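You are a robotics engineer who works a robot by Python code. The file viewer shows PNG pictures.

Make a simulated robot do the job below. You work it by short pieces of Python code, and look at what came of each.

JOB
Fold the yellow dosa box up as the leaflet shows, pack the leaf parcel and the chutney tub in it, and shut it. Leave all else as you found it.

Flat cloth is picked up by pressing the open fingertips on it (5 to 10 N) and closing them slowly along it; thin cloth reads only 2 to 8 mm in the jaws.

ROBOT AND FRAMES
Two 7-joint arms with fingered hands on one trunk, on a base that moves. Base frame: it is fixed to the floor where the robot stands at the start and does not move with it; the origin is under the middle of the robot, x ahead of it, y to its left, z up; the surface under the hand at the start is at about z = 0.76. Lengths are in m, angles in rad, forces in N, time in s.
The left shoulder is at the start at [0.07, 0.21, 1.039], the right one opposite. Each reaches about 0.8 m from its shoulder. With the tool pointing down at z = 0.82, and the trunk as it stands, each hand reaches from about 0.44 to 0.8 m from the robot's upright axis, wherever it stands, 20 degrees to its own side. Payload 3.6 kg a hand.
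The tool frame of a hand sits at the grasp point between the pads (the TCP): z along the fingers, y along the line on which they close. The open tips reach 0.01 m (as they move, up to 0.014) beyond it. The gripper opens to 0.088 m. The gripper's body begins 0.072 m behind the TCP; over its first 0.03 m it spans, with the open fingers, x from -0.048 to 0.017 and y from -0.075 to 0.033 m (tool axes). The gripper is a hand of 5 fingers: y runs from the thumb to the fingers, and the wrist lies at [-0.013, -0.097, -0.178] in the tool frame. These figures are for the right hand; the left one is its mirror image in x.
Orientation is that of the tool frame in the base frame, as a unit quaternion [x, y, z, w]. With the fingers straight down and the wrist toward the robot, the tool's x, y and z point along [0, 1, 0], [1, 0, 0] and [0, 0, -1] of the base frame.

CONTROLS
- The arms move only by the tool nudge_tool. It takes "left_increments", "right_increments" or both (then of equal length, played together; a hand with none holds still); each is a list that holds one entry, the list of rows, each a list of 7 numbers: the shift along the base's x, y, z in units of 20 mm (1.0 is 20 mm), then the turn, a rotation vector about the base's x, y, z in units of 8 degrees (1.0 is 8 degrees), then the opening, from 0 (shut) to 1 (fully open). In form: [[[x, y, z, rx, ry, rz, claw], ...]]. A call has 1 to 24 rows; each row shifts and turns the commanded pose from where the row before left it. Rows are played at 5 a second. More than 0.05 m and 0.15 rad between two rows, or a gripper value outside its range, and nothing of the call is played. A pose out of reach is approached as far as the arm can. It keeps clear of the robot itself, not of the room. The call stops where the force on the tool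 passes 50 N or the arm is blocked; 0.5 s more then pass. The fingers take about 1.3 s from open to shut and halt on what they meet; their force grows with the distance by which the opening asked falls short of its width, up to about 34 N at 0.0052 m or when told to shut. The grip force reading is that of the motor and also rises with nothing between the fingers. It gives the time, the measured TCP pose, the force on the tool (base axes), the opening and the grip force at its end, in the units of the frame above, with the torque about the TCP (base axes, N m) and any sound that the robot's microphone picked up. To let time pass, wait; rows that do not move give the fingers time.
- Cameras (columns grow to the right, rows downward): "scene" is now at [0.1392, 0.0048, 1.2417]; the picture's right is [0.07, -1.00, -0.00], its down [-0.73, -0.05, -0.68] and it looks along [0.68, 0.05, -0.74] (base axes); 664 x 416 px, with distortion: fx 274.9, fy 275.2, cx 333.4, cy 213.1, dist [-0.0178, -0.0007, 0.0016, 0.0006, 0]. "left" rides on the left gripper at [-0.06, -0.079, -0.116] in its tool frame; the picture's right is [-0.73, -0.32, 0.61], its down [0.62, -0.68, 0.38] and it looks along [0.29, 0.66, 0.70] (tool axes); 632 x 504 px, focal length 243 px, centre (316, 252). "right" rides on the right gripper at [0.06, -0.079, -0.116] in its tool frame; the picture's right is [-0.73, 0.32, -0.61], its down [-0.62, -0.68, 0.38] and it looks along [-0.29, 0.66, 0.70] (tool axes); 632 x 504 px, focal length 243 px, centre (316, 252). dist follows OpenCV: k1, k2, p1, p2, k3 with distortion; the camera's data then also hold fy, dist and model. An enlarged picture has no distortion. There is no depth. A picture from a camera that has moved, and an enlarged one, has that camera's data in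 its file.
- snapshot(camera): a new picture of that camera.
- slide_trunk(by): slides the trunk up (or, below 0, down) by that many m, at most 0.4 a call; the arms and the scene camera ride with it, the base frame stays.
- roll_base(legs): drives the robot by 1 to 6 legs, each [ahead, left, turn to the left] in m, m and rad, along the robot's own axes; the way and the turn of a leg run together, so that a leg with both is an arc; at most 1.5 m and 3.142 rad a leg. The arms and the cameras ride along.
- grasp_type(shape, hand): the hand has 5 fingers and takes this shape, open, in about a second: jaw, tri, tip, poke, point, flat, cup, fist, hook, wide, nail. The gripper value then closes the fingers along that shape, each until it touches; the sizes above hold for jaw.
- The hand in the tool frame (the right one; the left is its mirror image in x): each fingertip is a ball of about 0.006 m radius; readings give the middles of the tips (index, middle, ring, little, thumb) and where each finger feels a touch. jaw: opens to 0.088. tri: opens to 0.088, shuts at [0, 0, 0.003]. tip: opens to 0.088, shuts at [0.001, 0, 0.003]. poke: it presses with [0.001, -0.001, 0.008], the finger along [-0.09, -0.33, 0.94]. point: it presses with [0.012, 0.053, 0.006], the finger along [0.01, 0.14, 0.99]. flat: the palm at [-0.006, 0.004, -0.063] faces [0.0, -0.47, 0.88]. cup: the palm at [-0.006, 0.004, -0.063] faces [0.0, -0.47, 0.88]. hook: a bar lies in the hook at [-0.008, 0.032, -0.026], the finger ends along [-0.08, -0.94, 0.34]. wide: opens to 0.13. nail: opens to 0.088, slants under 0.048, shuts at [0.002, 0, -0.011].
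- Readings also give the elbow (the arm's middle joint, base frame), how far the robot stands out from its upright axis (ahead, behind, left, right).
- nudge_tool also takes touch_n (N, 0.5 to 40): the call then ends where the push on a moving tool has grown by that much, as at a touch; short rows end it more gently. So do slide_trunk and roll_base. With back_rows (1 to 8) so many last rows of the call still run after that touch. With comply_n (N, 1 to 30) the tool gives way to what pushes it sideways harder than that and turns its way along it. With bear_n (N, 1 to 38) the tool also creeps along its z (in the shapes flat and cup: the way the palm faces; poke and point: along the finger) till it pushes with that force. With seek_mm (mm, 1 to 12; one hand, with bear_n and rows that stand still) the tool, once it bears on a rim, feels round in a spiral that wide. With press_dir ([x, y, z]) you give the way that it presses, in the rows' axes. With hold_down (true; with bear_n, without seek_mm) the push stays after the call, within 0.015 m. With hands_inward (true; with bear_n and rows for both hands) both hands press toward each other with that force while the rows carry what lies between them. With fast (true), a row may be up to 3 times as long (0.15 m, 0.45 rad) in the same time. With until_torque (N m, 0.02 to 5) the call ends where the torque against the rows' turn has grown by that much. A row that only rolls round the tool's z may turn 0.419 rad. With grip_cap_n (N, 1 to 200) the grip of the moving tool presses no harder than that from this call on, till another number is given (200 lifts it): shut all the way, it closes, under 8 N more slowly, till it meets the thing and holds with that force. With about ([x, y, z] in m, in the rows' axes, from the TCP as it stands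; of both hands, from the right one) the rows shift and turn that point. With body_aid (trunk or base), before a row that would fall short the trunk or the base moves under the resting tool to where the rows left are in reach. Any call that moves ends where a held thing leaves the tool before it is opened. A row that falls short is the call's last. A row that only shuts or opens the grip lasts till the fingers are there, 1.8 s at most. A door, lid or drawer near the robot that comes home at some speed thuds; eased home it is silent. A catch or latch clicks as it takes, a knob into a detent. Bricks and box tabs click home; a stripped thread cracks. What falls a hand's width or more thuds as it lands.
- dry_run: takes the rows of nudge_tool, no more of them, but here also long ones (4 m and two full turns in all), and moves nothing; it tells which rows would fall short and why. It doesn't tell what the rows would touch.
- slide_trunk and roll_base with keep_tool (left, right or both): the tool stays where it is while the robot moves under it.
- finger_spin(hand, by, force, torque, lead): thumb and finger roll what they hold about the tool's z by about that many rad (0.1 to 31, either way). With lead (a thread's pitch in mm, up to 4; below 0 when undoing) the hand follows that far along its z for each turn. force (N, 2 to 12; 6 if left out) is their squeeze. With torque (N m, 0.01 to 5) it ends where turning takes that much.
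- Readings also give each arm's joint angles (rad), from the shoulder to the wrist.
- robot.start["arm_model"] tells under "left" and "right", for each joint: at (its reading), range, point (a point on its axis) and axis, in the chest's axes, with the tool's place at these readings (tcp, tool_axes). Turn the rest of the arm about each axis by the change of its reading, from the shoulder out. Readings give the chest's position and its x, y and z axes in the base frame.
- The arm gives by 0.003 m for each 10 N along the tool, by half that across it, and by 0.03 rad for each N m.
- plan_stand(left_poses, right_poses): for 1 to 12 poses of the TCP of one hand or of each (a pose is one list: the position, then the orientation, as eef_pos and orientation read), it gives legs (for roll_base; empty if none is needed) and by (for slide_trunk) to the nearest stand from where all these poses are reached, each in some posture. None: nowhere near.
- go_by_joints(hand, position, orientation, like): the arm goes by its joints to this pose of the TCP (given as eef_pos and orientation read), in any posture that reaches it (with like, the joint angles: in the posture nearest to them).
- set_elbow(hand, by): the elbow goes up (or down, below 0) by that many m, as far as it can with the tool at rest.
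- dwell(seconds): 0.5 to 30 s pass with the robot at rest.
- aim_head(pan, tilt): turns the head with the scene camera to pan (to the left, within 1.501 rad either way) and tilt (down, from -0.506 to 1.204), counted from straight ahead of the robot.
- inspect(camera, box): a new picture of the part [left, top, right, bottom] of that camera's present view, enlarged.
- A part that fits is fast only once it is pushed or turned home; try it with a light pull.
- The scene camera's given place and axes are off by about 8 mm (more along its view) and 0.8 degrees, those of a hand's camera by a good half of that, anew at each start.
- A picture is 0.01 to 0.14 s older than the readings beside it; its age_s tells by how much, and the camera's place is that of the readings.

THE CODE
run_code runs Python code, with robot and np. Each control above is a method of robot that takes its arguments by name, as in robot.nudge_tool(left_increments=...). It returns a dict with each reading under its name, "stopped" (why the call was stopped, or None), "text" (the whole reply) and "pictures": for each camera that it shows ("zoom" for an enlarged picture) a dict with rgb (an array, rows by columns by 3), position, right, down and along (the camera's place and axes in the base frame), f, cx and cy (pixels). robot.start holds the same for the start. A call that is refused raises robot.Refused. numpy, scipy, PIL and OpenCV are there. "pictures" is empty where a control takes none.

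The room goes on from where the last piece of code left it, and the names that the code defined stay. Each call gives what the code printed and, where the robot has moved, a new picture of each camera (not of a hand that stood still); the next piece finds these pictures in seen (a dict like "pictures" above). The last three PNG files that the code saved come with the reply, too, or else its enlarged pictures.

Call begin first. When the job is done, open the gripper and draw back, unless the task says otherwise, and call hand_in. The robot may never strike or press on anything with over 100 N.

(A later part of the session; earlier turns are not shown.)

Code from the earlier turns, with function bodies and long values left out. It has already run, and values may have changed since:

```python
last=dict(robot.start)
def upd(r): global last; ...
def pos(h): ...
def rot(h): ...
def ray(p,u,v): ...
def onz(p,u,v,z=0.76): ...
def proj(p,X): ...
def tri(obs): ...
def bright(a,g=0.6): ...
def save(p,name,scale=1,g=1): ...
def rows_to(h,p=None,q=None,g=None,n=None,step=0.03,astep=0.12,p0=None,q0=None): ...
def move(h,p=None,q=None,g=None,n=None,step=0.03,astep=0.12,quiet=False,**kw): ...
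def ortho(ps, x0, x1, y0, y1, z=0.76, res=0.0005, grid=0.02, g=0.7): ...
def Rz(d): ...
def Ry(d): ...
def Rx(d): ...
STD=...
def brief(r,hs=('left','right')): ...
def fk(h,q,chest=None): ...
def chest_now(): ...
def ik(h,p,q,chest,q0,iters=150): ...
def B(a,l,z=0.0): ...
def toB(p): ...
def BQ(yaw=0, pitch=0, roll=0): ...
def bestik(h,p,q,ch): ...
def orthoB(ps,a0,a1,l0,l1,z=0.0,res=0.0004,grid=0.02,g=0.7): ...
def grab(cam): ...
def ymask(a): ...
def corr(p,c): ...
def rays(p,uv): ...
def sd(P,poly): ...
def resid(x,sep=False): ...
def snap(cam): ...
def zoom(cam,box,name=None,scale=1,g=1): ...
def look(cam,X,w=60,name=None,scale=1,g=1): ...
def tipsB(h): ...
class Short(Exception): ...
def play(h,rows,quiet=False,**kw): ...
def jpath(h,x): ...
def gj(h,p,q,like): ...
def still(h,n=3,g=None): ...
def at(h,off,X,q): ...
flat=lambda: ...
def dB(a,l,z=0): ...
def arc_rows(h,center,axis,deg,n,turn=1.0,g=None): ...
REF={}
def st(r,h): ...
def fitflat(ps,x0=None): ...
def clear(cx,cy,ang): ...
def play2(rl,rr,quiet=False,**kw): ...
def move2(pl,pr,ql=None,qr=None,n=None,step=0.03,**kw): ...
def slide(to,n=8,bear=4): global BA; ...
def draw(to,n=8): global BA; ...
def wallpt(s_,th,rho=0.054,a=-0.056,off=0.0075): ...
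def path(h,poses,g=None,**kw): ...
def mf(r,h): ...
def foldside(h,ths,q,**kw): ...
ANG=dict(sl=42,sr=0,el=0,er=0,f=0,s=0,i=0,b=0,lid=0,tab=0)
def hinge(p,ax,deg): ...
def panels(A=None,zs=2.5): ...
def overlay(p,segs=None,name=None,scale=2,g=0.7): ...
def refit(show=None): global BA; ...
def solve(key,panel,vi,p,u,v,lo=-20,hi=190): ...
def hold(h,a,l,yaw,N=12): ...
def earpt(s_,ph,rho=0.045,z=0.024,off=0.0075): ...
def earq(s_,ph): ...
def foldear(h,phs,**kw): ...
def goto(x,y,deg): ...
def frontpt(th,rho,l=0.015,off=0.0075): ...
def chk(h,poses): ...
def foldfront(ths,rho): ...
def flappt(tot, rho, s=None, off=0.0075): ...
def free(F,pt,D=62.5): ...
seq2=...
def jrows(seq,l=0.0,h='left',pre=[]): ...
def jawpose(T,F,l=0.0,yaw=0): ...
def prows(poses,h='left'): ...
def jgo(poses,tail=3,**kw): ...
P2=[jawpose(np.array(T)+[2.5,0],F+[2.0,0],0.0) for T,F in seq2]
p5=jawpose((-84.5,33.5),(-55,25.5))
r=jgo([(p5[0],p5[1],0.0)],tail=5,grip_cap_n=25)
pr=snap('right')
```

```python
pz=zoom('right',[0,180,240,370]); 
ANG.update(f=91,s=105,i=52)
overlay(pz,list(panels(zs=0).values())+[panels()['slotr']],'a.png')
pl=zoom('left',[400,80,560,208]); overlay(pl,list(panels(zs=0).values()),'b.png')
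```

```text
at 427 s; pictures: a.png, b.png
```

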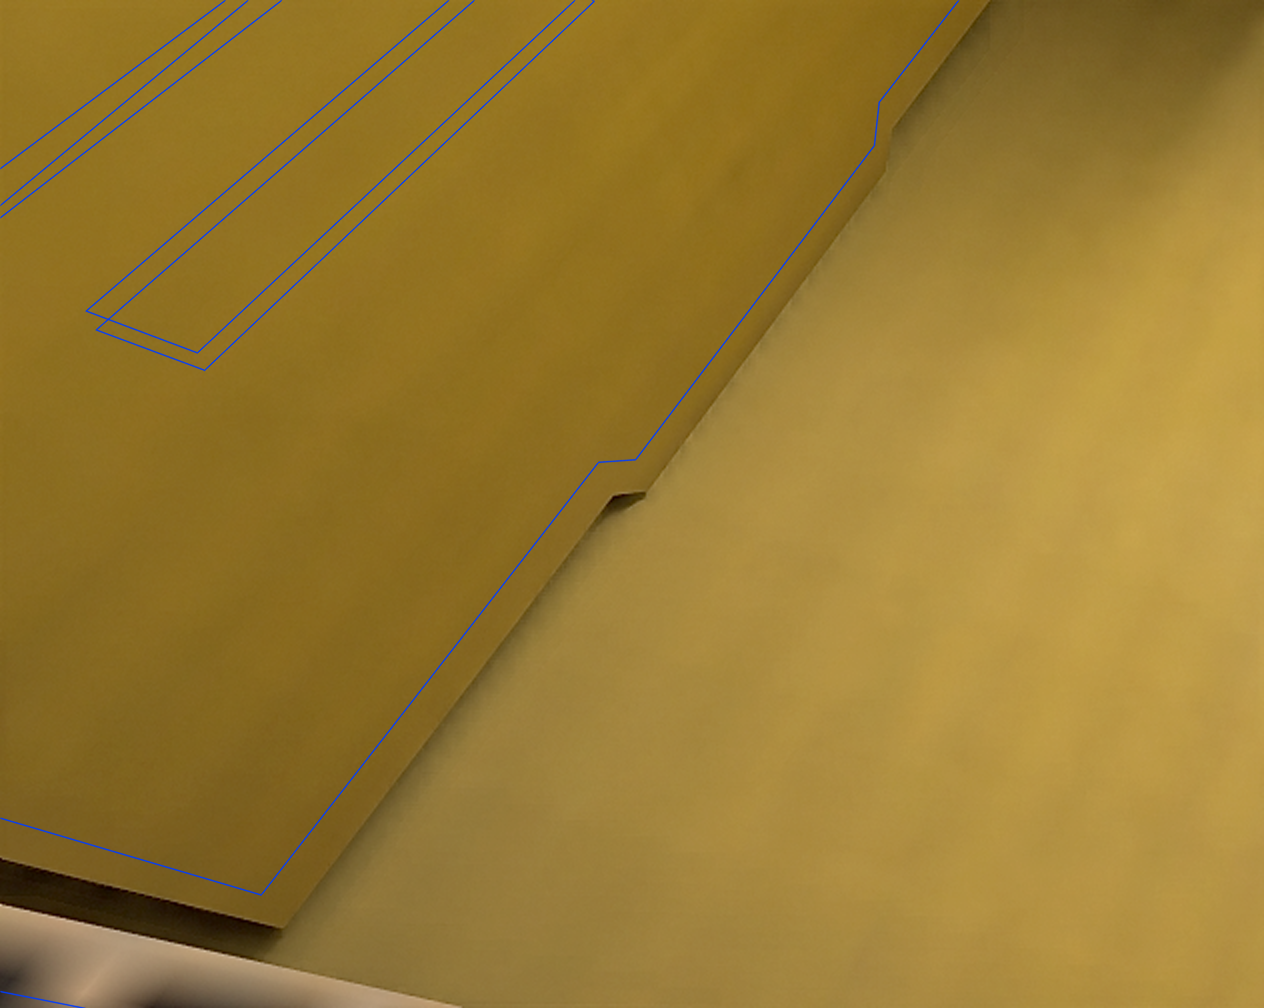

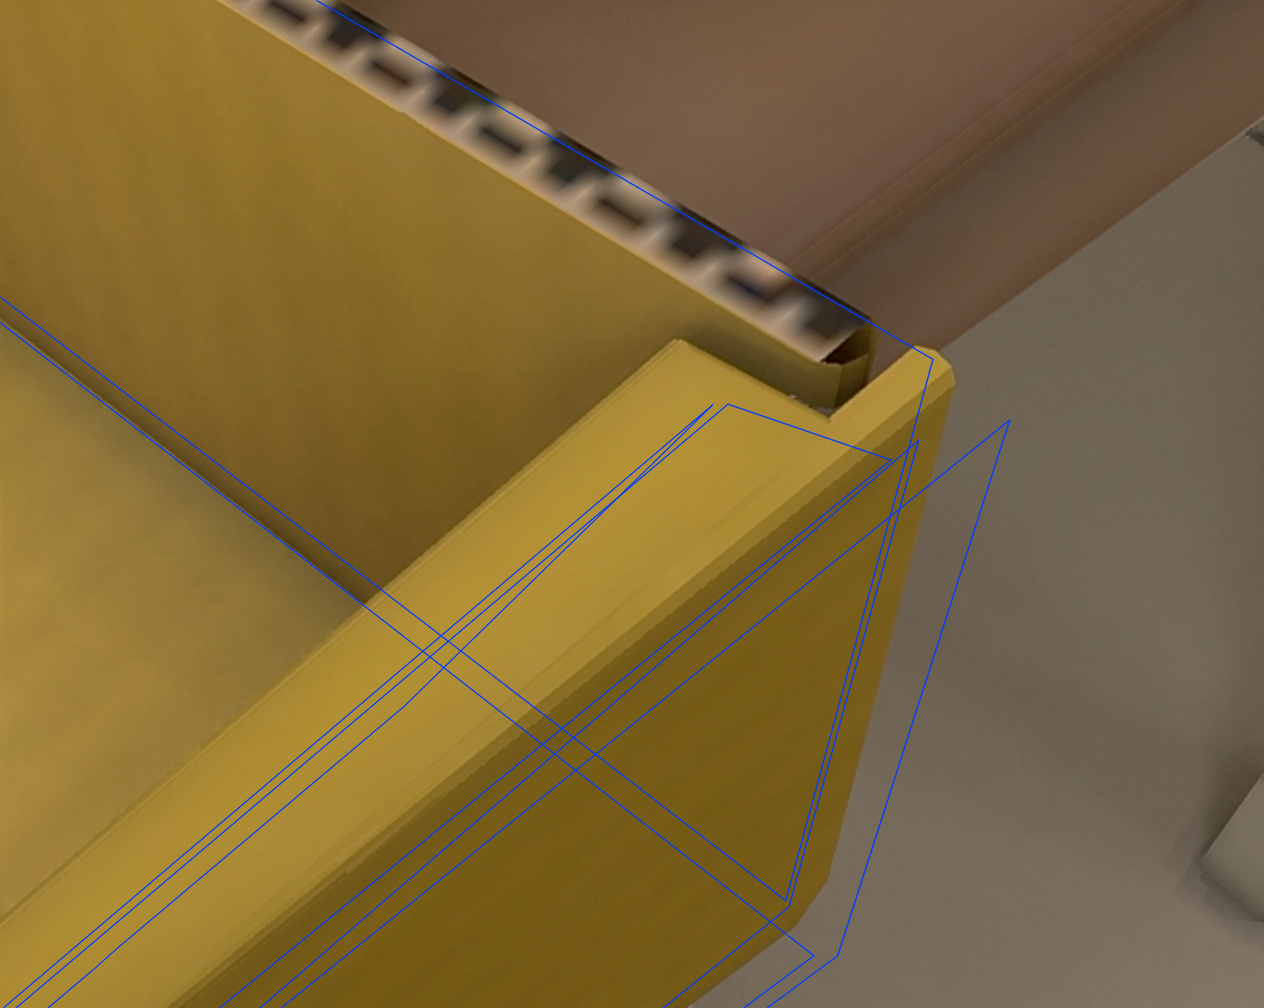

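```python
def hear(r): print([l for l in r['text'].split('\n') if not l.startswith(STD) and 'touch' not in l and 'mean force' not in l])
REF['left']=np.array([0.0008,-0.0133,0.0003])
ctr=pos('left')+rot('left').apply(REF['left'])
rows=arc_rows('left',ctr,dB(0,-1),8,4,g=0.0)
for rw in rows: rw[0]+=-0.002/4/0.02; rw[2]+=0.001/4/0.02
r=play('left',rows+still('left',3,0.0),grip_cap_n=25); print(tipsB('left'))
pz=zoom('right',[0,60,360,360]); overlay(pz,[panels()['slotr'],panels()['slotl']],'a.png')
```

```text
t=428.2 stop=None
 left p=[0.3412 0.0607 0.7956] q=[ 0.697  0.715 -0.044 -0.047] F=[-4.2, 2.4, 0.9] w=0.0187 gf=24.9
  | left_mean force: [-3.9, 3.18, 0.95]
  | left_touch: [[-0.0057, 0.0123, 0.0051], [0.0107, 0.0137, 0.0071], [0.0227, 0.01, 0.0011], -, [-0.0007, -0.0105, 0.0007]]
  | right_mean force: [1.8, 0.3, 14.03]
  | right_still pressing with: 14
  | right_touch: [-, -, -, -, [0.0126, 0.0133, -0.0092]]
[[-56.1783  -6.1495  28.2033]
 [-55.6819   9.5499  28.7272]
 [-56.7871  22.8244  32.3695]
 [-55.8441  36.4691  42.5047]
 [-84.4097   0.0029  33.9056]]
at 428 s; pictures: scene, left, a.png
```

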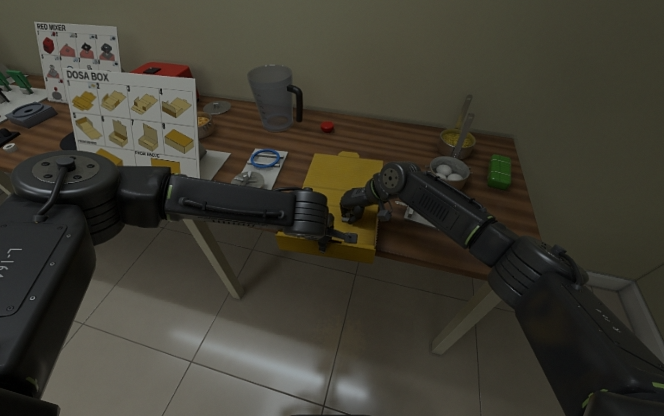

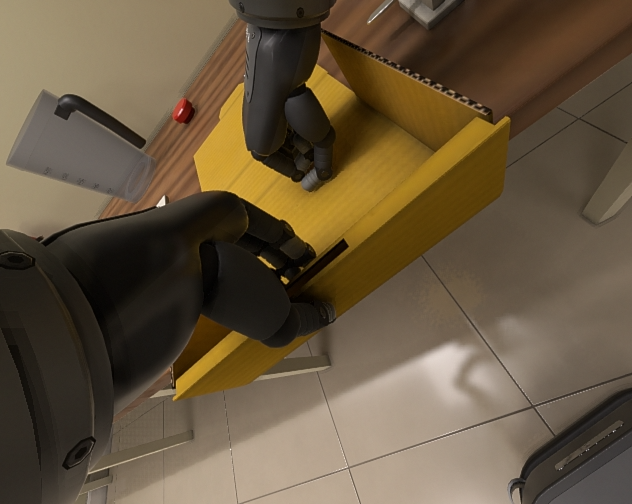

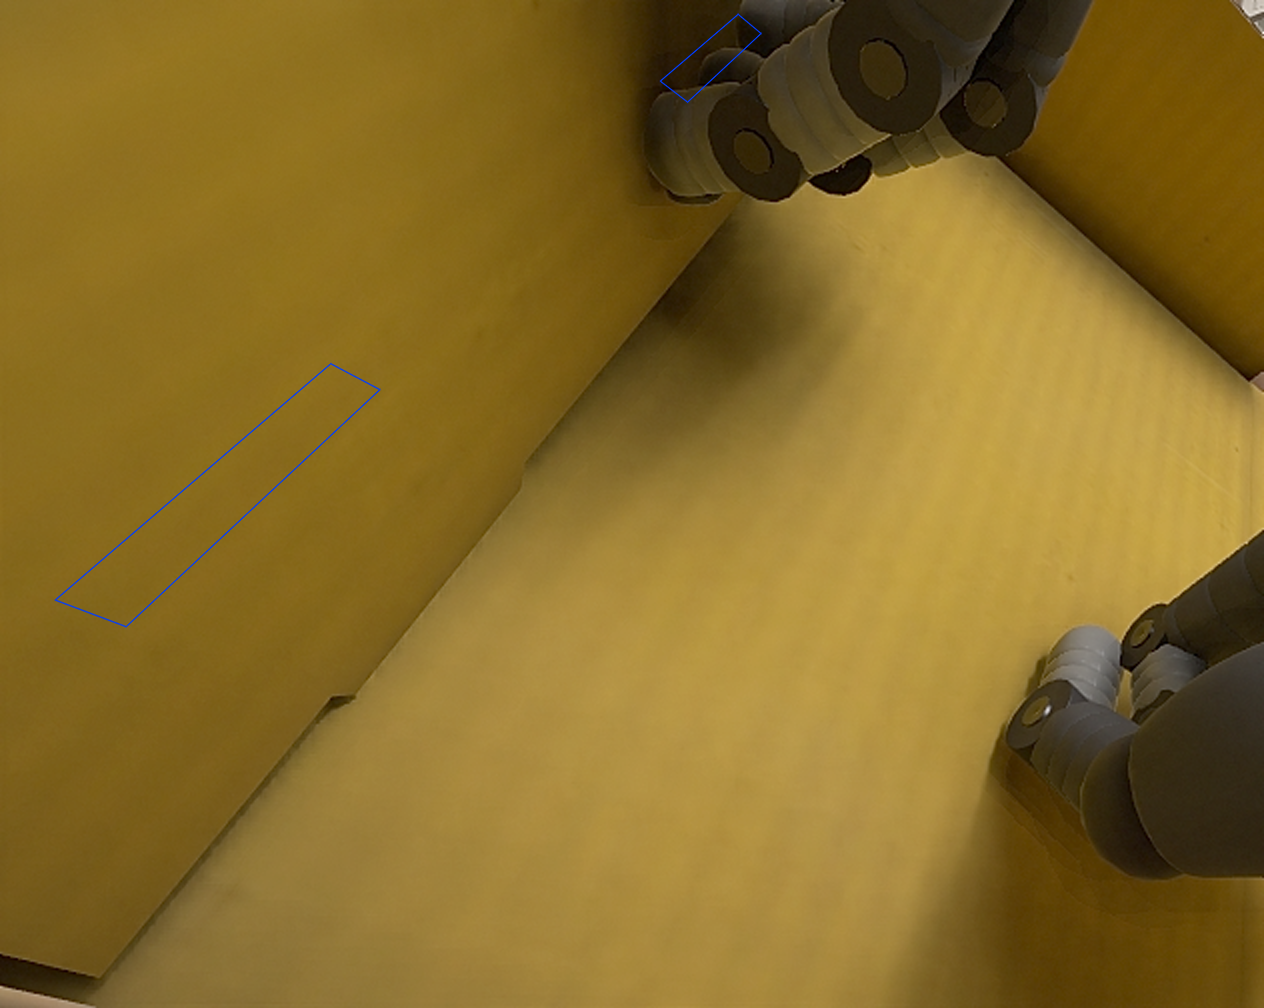

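```python
def lift_step(deg,da,dz,cap=25):
    ctr=pos('left')+rot('left').apply(last['left_fingertips'][4])
    rows=arc_rows('left',ctr,dB(0,-1),deg,4,g=0.0)
    for rw in rows: rw[0]+=da/4/0.02; rw[2]+=dz/4/0.02
    r=play('left',rows+still('left',3,0.0),grip_cap_n=cap); print(tipsB('left')[[1,4]]); return r
r=lift_step(8,-0.001,0.0)
pz=zoom('right',[0,60,360,360]); overlay(pz,[panels()['slotr'],panels()['slotl']],'a.png')
```

```text
t=429.7 stop=None
 left p=[0.3389 0.061  0.7966] q=[0.699 0.715 0.007 0.   ] F=[-4.6, -0.7, 0.4] w=0.0187 gf=25.2
  | left_mean force: [-4.04, 0.31, -0.04]
  | left_touch: [[-0.0042, 0.0114, 0.0043], [0.0082, 0.0119, 0.0043], [0.0234, 0.0104, 0.0009], -, [-0.0001, -0.009, 0.0014]]
  | right_mean force: [1.28, -0.28, 14.09]
  | right_still pressing with: 14
  | right_touch: [-, -, -, -, [0.0127, 0.0141, -0.0109]]
[[-57.2155  10.0632  31.5574]
 [-86.2166  -0.1988  33.0671]]
at 430 s; pictures: scene, left, a.png
```

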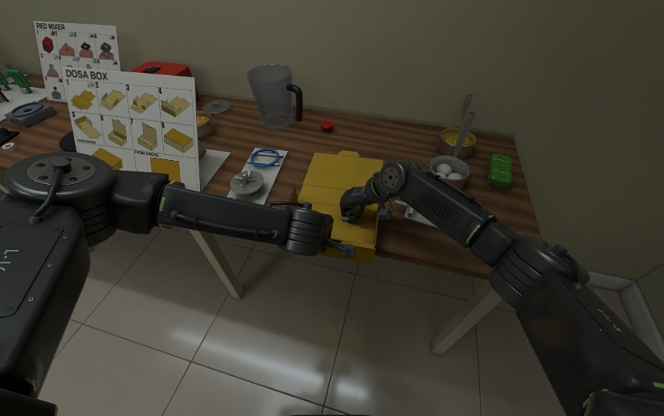

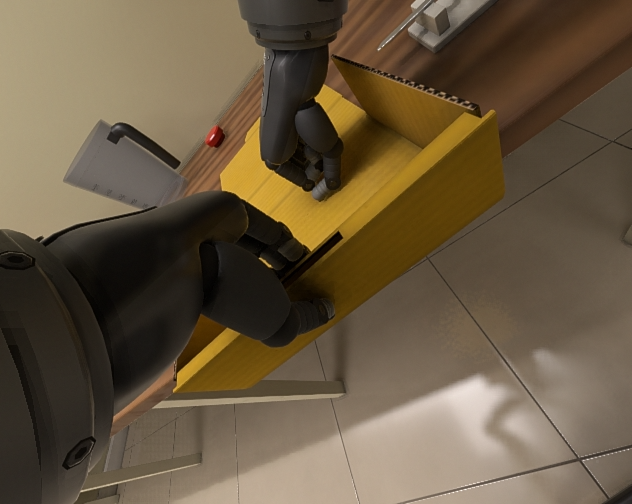

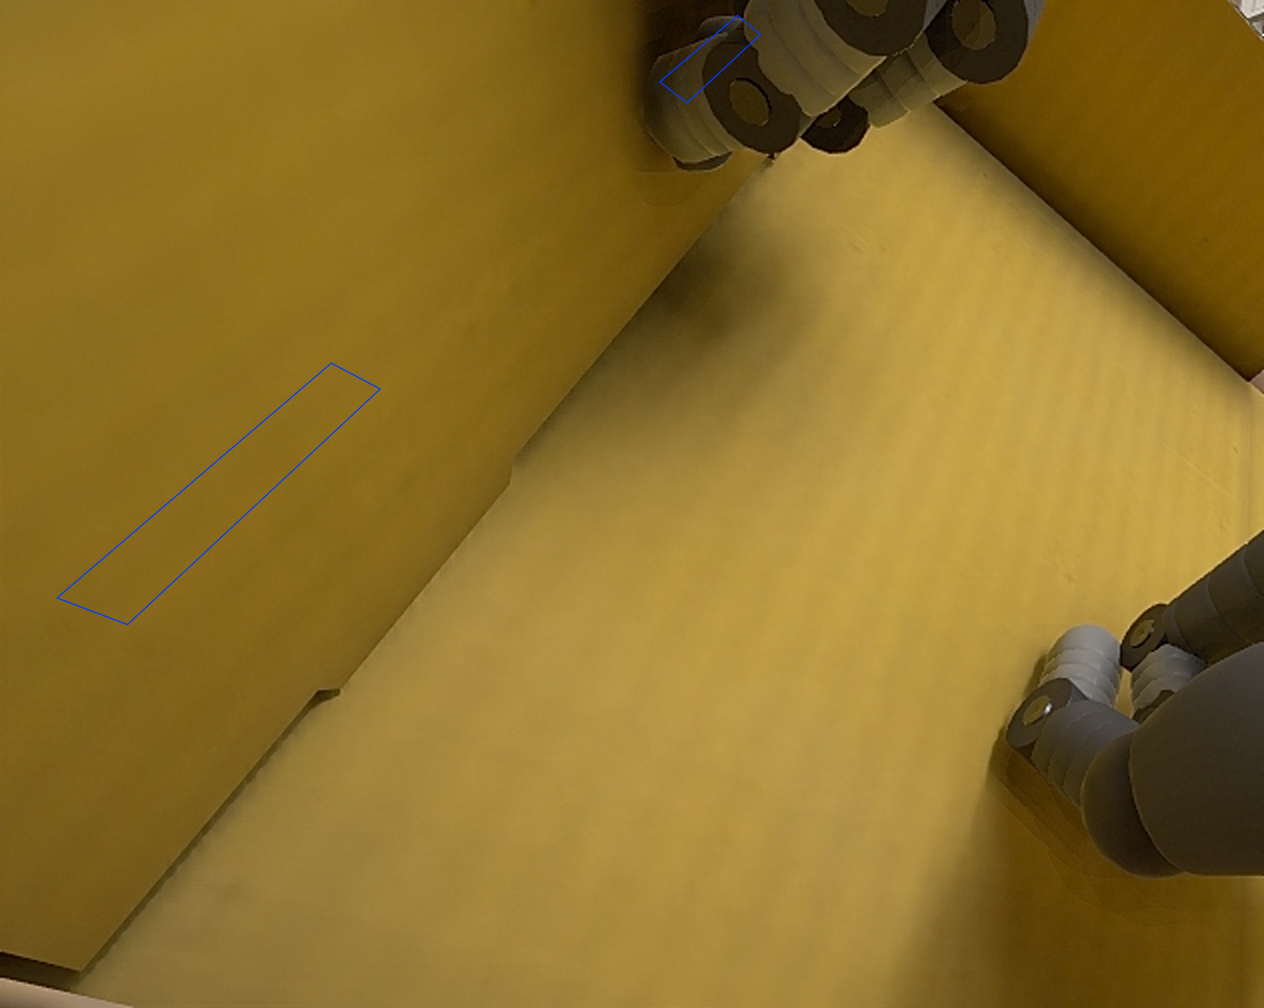

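```python
r=play('left',still('left',4,g=0.33),grip_cap_n=34); print(tipsB('left')[[1,4]])
pz=zoom('right',[0,60,360,360]); overlay(pz,[panels()['slotr'],panels()['slotl']],'a.png')
```

```text
t=432.6 stop=None
 left p=[0.34   0.0603 0.7959] q=[ 0.699  0.715  0.007 -0.001] F=[2.4, 0.1, 0.5] w=0.0309 gf=0.1
  | left_mean force: [0.75, 0.32, 1.2]
  | left_touch: [[-0.0075, 0.0174, 0.0047], [0.0099, 0.0168, 0.0051], [0.0234, 0.0148, 0.0021], -, -]
  | right_mean force: [1.47, 0.11, 14.35]
  | right_still pressing with: 14
  | right_touch: [-, -, -, -, [0.0131, 0.0136, -0.0103]]
[[-51.6399   9.646   31.3907]
 [-90.0323  -2.2283  32.4275]]
at 433 s; pictures: scene, left, a.png
```

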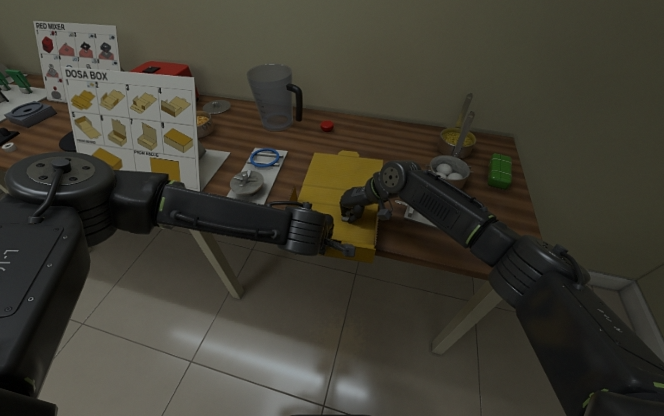

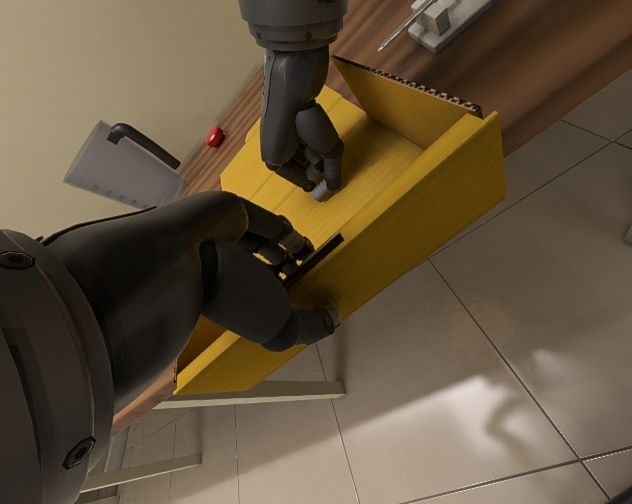

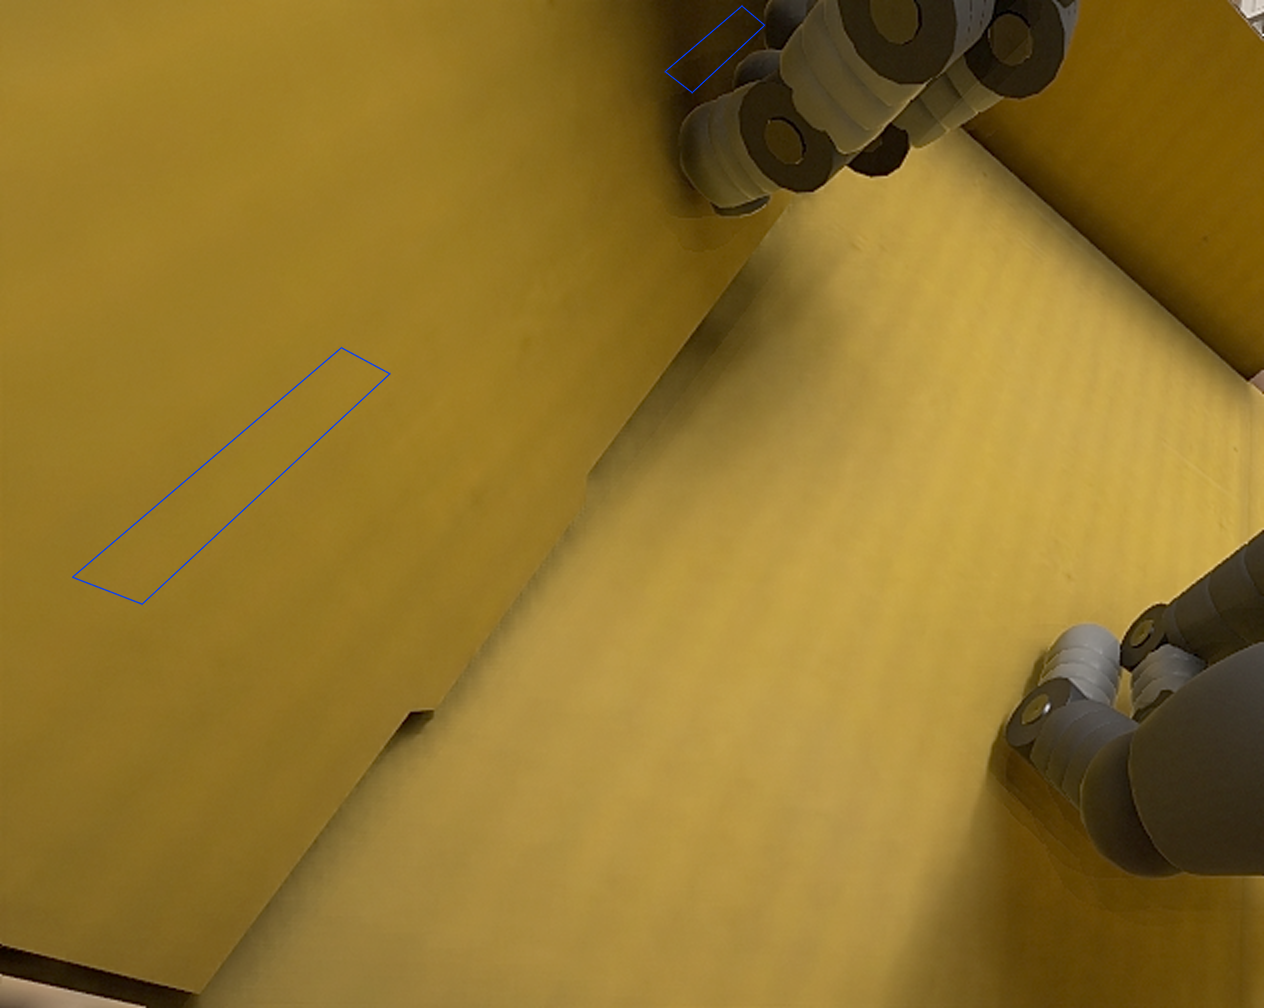

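```python
r=jgo([jawpose((-91,31),(-46,25)),jawpose((-90,29),(-42.5,19.5))])
ps_=[jawpose((-86,27),(-48,17)),jawpose((-85,26),(-53,15.5))]
r=jgo([(ps_[0][0],ps_[0][1],0.2),(ps_[1][0],ps_[1][1],0.0)],tail=6,grip_cap_n=34); hear(r)
pz=zoom('right',[0,60,360,360]); overlay(pz,[panels()['slotr'],panels()['slotl']],'a.png')
```

```text
None F [0.79 0.26 0.94] w 0.0369 gf 0.1 mid [-40.6   8.3  19.1] thumb [-88.5  -0.4  28.6] [[-0.0047, 0.0205, 0.0064], [0.0097, 0.021, 0.0082], None, None, None] []
None F [-3.85  1.32  1.68] w 0.0122 gf 33.7 mid [-58.3  11.   17.2] thumb [-76.6   0.5  24.4] [[-0.005, 0.0076, 0.0029], [0.012, 0.0072, 0.0045], [0.0226, 0.0068, -0.0004], None, [-0.0004, -0.0049, -0.0011]] []
['right_still pressing with: 14']
at 437 s; pictures: scene, left, a.png
```

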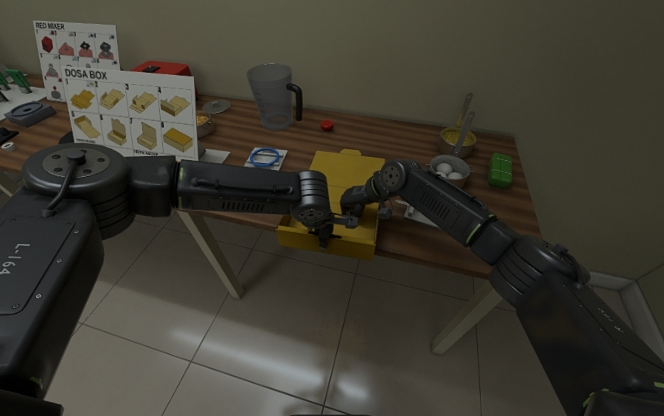

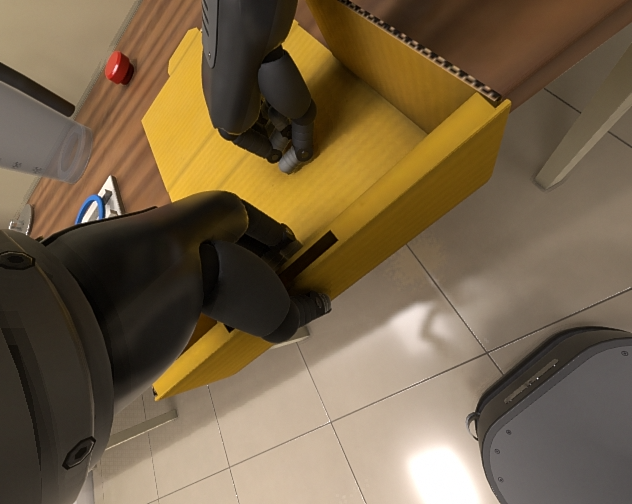

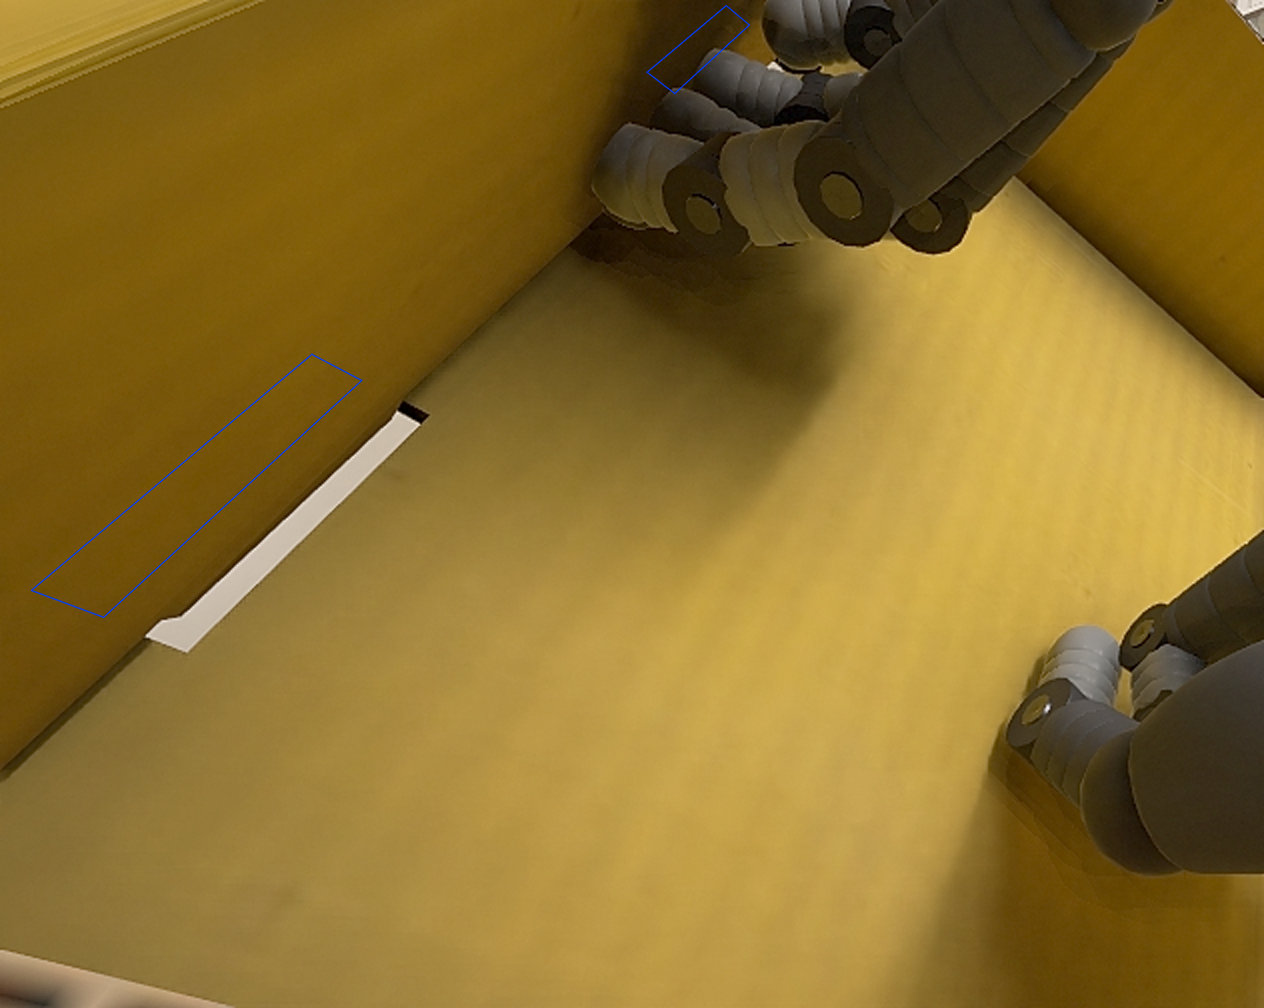

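```python
print(r['text']); print([k for k in r.keys() if not k.startswith(STD)])
r=play('left',still('left',4,g=0.20)); print(tipsB('left')[[1,4]])
r=play('left',still('left',4,g=0.35)); print(tipsB('left')[[1,4]])
pz=zoom('right',[0,130,180,280],'a.png',2)
```

```text
time_s: 436.8
left_eef_pos: [0.3435, 0.0612, 0.7839]
left_orientation: [0.693, 0.704, -0.111, -0.108]
left_force: [-2.4, 1.7, 1.7]
left_mean force: [-3.88, 1.24, 1.68]
left_torque: [-0.04, -0.16, -0.06]
left_grip_width: 0.0122
left_grip_force: 33.7
left_shape: jaw
left_fingertips: [[-0.0048, 0.0093, 0.0028], [0.0107, 0.0114, 0.0013], [0.0227, 0.0113, -0.0015], [0.0357, 0.011, -0.0099], [0.0, -0.0082, 0.0]]
left_touch: [[-0.005, 0.0076, 0.0029], [0.012, 0.0072, 0.0045], [0.0226, 0.0068, -0.0004], -, [-0.0004, -0.0049, -0.0011]]
left_joint angles: [1.538, 0.34, -1.92, 1.649, 1.166, -1.093, 1.279]
left_elbow: [0.1607, 0.3069, 1.0883]
right_eef_pos: [0.4608, 0.0153, 0.7525]
right_orientation: [0.097, 0.995, 0.004, -0.001]
right_force: [4.4, -1.9, 14.2]
right_mean force: [3.74, -0.96, 13.63]
right_still pressing with: 14
right_torque: [0.24, 0.19, -0.07]
right_grip_width: 0.0806
right_grip_force: 0.1
right_shape: fist
right_fingertips: [[0.0053, -0.0037, -0.0468], [-0.0082, -0.0053, -0.0468], [-0.0212, -0.0081, -0.0518], [-0.0313, -0.009, -0.0556], [0.0159, 0.0149, -0.0166]]
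right_touch: [-, -, -, -, [0.0138, 0.0131, -0.0101]]
right_joint angles: [1.005, 0.387, -1.114, 1.11, 1.412, -0.981, -0.691]
right_elbow: [0.2395, -0.2785, 0.9622]
left joints allow a turn about the tool's z of: [1.745, -1.047]
trunk travel left (down, up): [-0.645, 0.295]
robot x, y, heading: [-0.1399, -0.0493, 0.205]
stands out: [0.659, 0.267, 0.355, 0.38]
chest position: [-0.1402, -0.0509, 1.1069]
chest axes: [[0.9791, 0.2032, -0.0016], [-0.2032, 0.9791, 0.0003], [0.0016, 0.0, 1.0]]
head pan, tilt: [0.0, 0.85]
['stopped', 'text', 'left_mean force', 'left_touch', 'right_mean force', 'right_still pressing with', 'right_touch', 'pictures']
t=438.7 stop=None
 left p=[0.3439 0.0613 0.7836] q=[ 0.691  0.705 -0.112 -0.111] F=[-1.8, -0.9, 0.4] w=0.0175 gf=11.9
  | left_mean force: [-1.26, 0.2, 0.55]
  | left_touch: [[-0.0046, 0.0061, 0.004], -, [0.0226, 0.006, 0.0024], -, [-0.0004, -0.0065, -0.0011]]
  | right_mean force: [4.54, -1.51, 13.91]
  | right_still pressing with: 14
  | right_touch: [-, -, -, -, [0.0128, 0.014, -0.0104]]
[[-57.4797   9.4963  16.452 ]
 [-79.4085  -0.287   23.0937]]
t=440.8 stop=None
 left p=[0.3441 0.0611 0.784 ] q=[ 0.691  0.705 -0.112 -0.111] F=[-0.6, 0.0, 1.0] w=0.0308 gf=0.1
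  | left_mean force: [-0.26, -0.15, 0.06]
  | right_mean force: [3.67, -0.83, 13.26]
  | right_still pressing with: 14
  | right_touch: [-, -, -, -, [0.013, 0.0143, -0.0108]]
[[-48.6896   9.2896  11.9298]
 [-90.1688   0.5174  26.6666]]
at 441 s; pictures: scene, left, a.png
```

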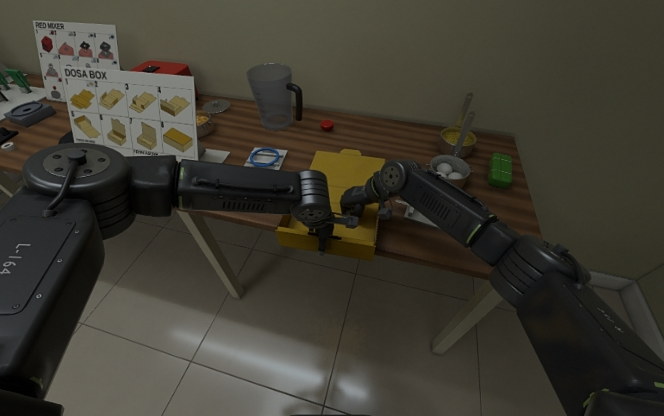

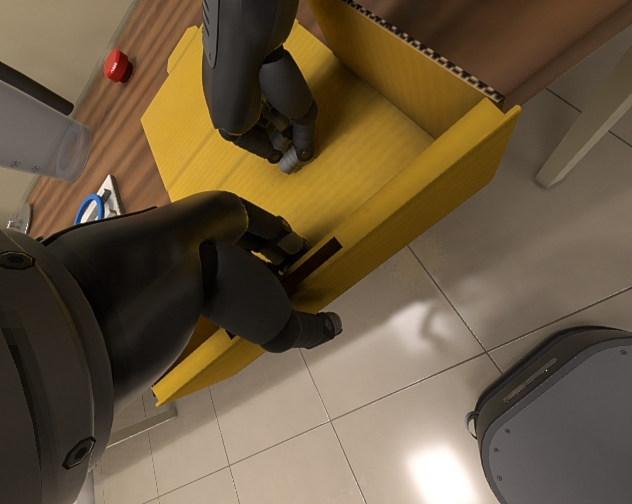

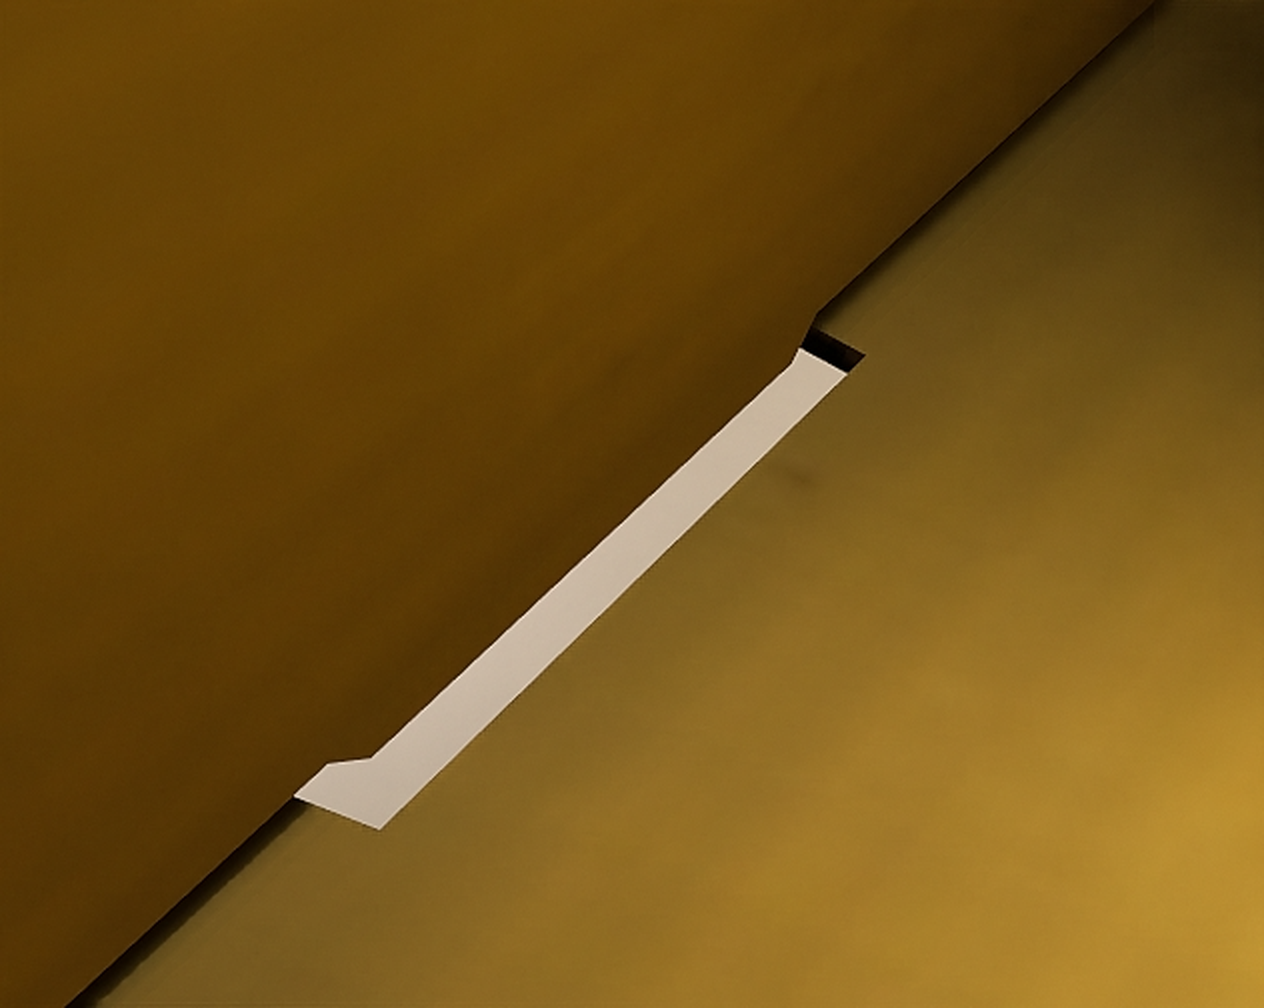

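```python
r=move('left',pos('left')+[0,0,0.07],step=0.015)
r=move('left',B(-0.06,0.13,0.12),BQ(-60,0),step=0.02)
refit()
ANG.update(f=90,s=90,i=90,sl=90,sr=90,el=90,er=90)
overlay(snap('left'),None,'a.png'); overlay(look('scene',B(-0.03,0,0.03),75),None,'b.png')
```

```text
t=442.3 stop=None
 left p=[0.3429 0.0613 0.8539] q=[ 0.692  0.705 -0.112 -0.111] F=[0.6, -0.6, 0.4] w=0.0308 gf=0.0
  | right_still pressing with: 14
  | right_touch: [-, -, -, -, [0.0131, 0.0149, -0.0103]]
t=444.8 stop=None
 left p=[0.3479 0.1932 0.8828] q=[ 0.962  0.271  0.002 -0.002] F=[-0.2, -0.5, 0.2] w=0.0308 gf=0.1
  | right_still pressing with: 14
  | right_touch: [-, -, -, -, [0.013, 0.0127, -0.0097]]
fit [ 0.4198  0.0628 -0.0931] 41.53006922967021
at 445 s; pictures: scene, left, a.png, b.png
```

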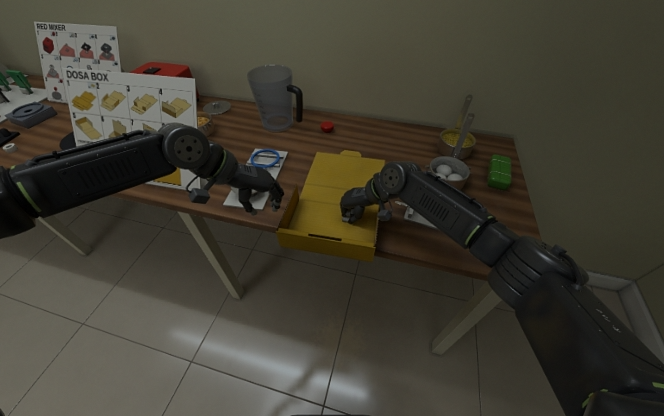

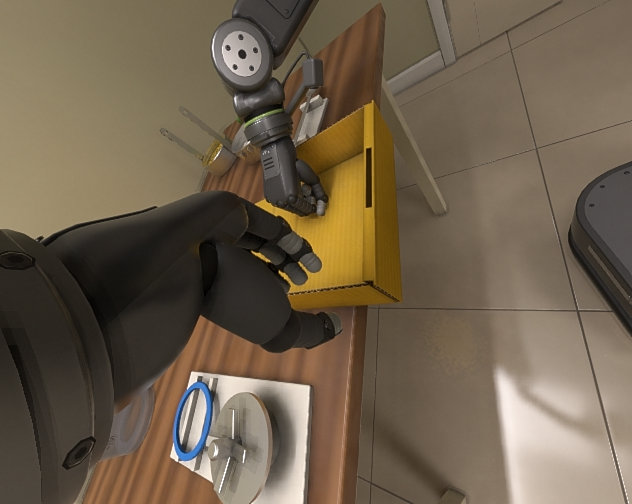

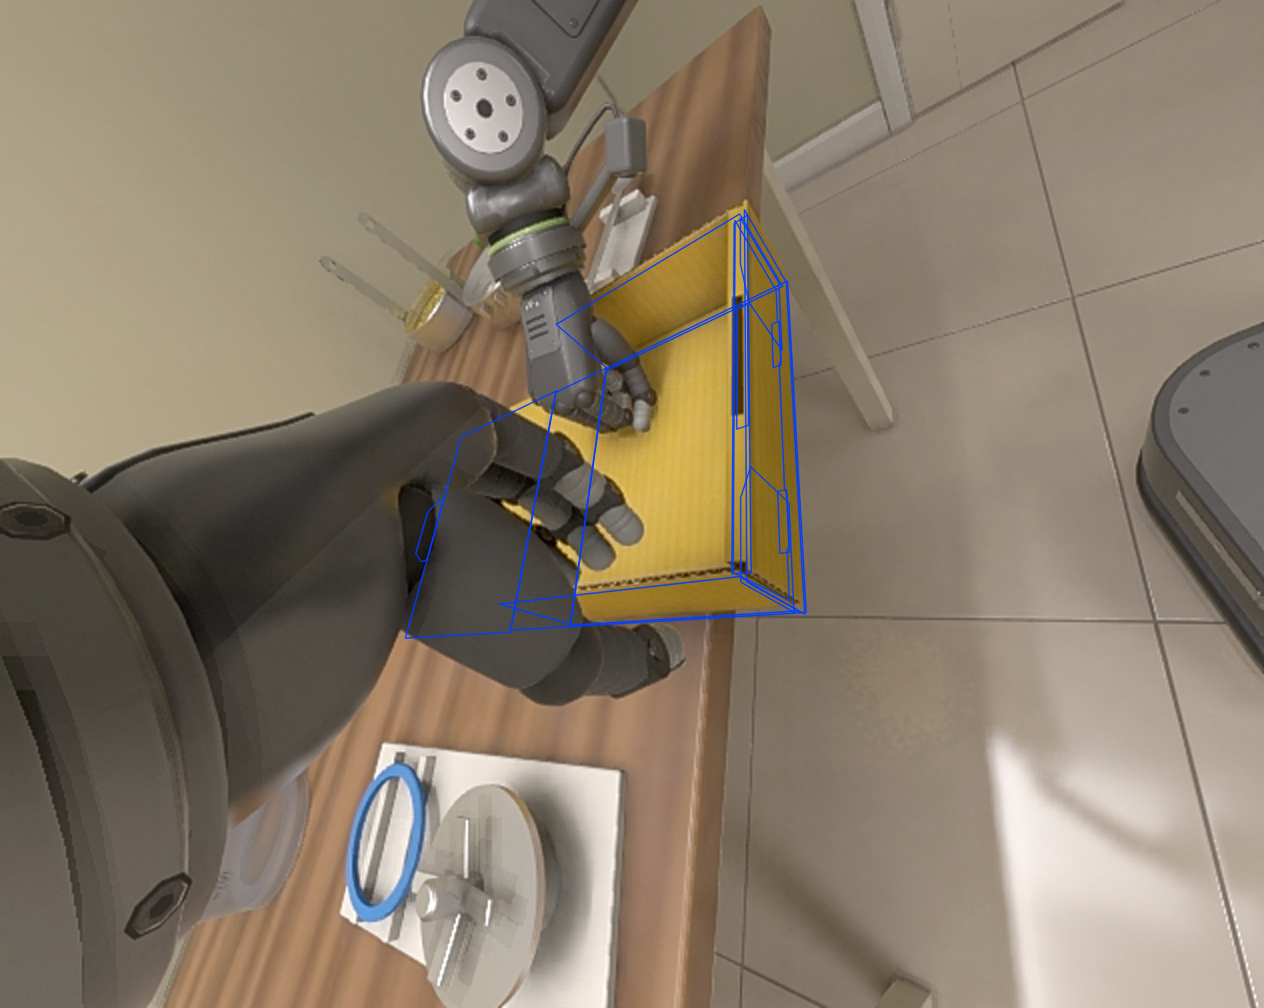

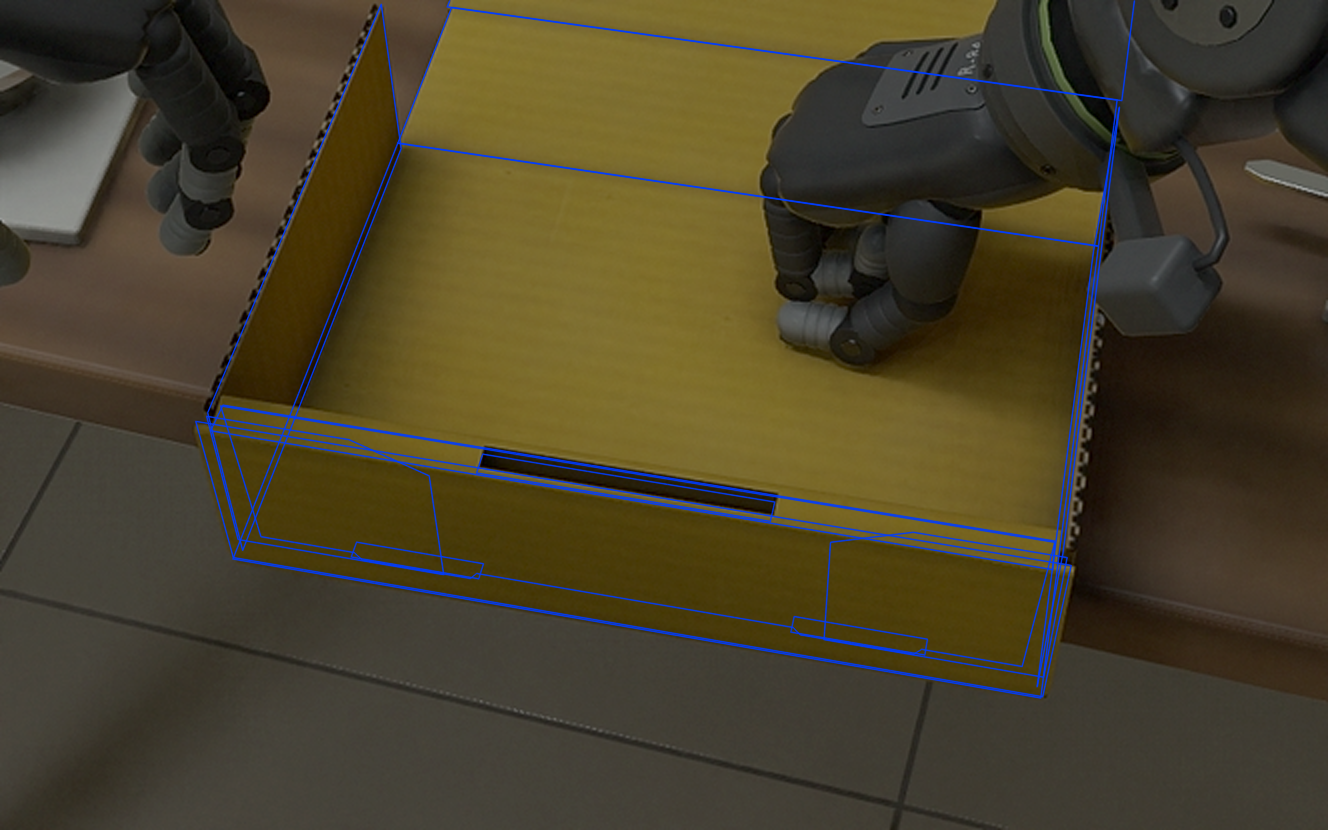

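```python
r=move('left',B(-0.15,0.10,0.10),BQ(-40,0),g=0.05,step=0.02,quiet=True)
r=move('left',B(-0.16,0.07,0.0),BQ(-20,20),step=0.02,quiet=True)
r=move('left',B(-0.15,0.06,-0.09),BQ(-10,42),step=0.02,quiet=True)
r=move('left',B(-0.10,0.06,-0.11),BQ(-5,48),step=0.015,touch_n=3)
look('left',B(-0.07,-0.06,0),50,'a.png',2,0.6)
look('left',B(-0.07,0.06,0),50,'b.png',2,0.6)
```

```text
t=452.5 stop=None
 left p=[0.3194 0.1227 0.6513] q=[0.676 0.617 0.273 0.298] F=[0.6, 0.0, -0.1] w=0.0042 gf=0.1
  | right_still pressing with: 14
  | right_touch: [-, -, -, -, [0.0128, 0.0141, -0.0109]]
at 452 s; pictures: scene, left, a.png, b.png
```

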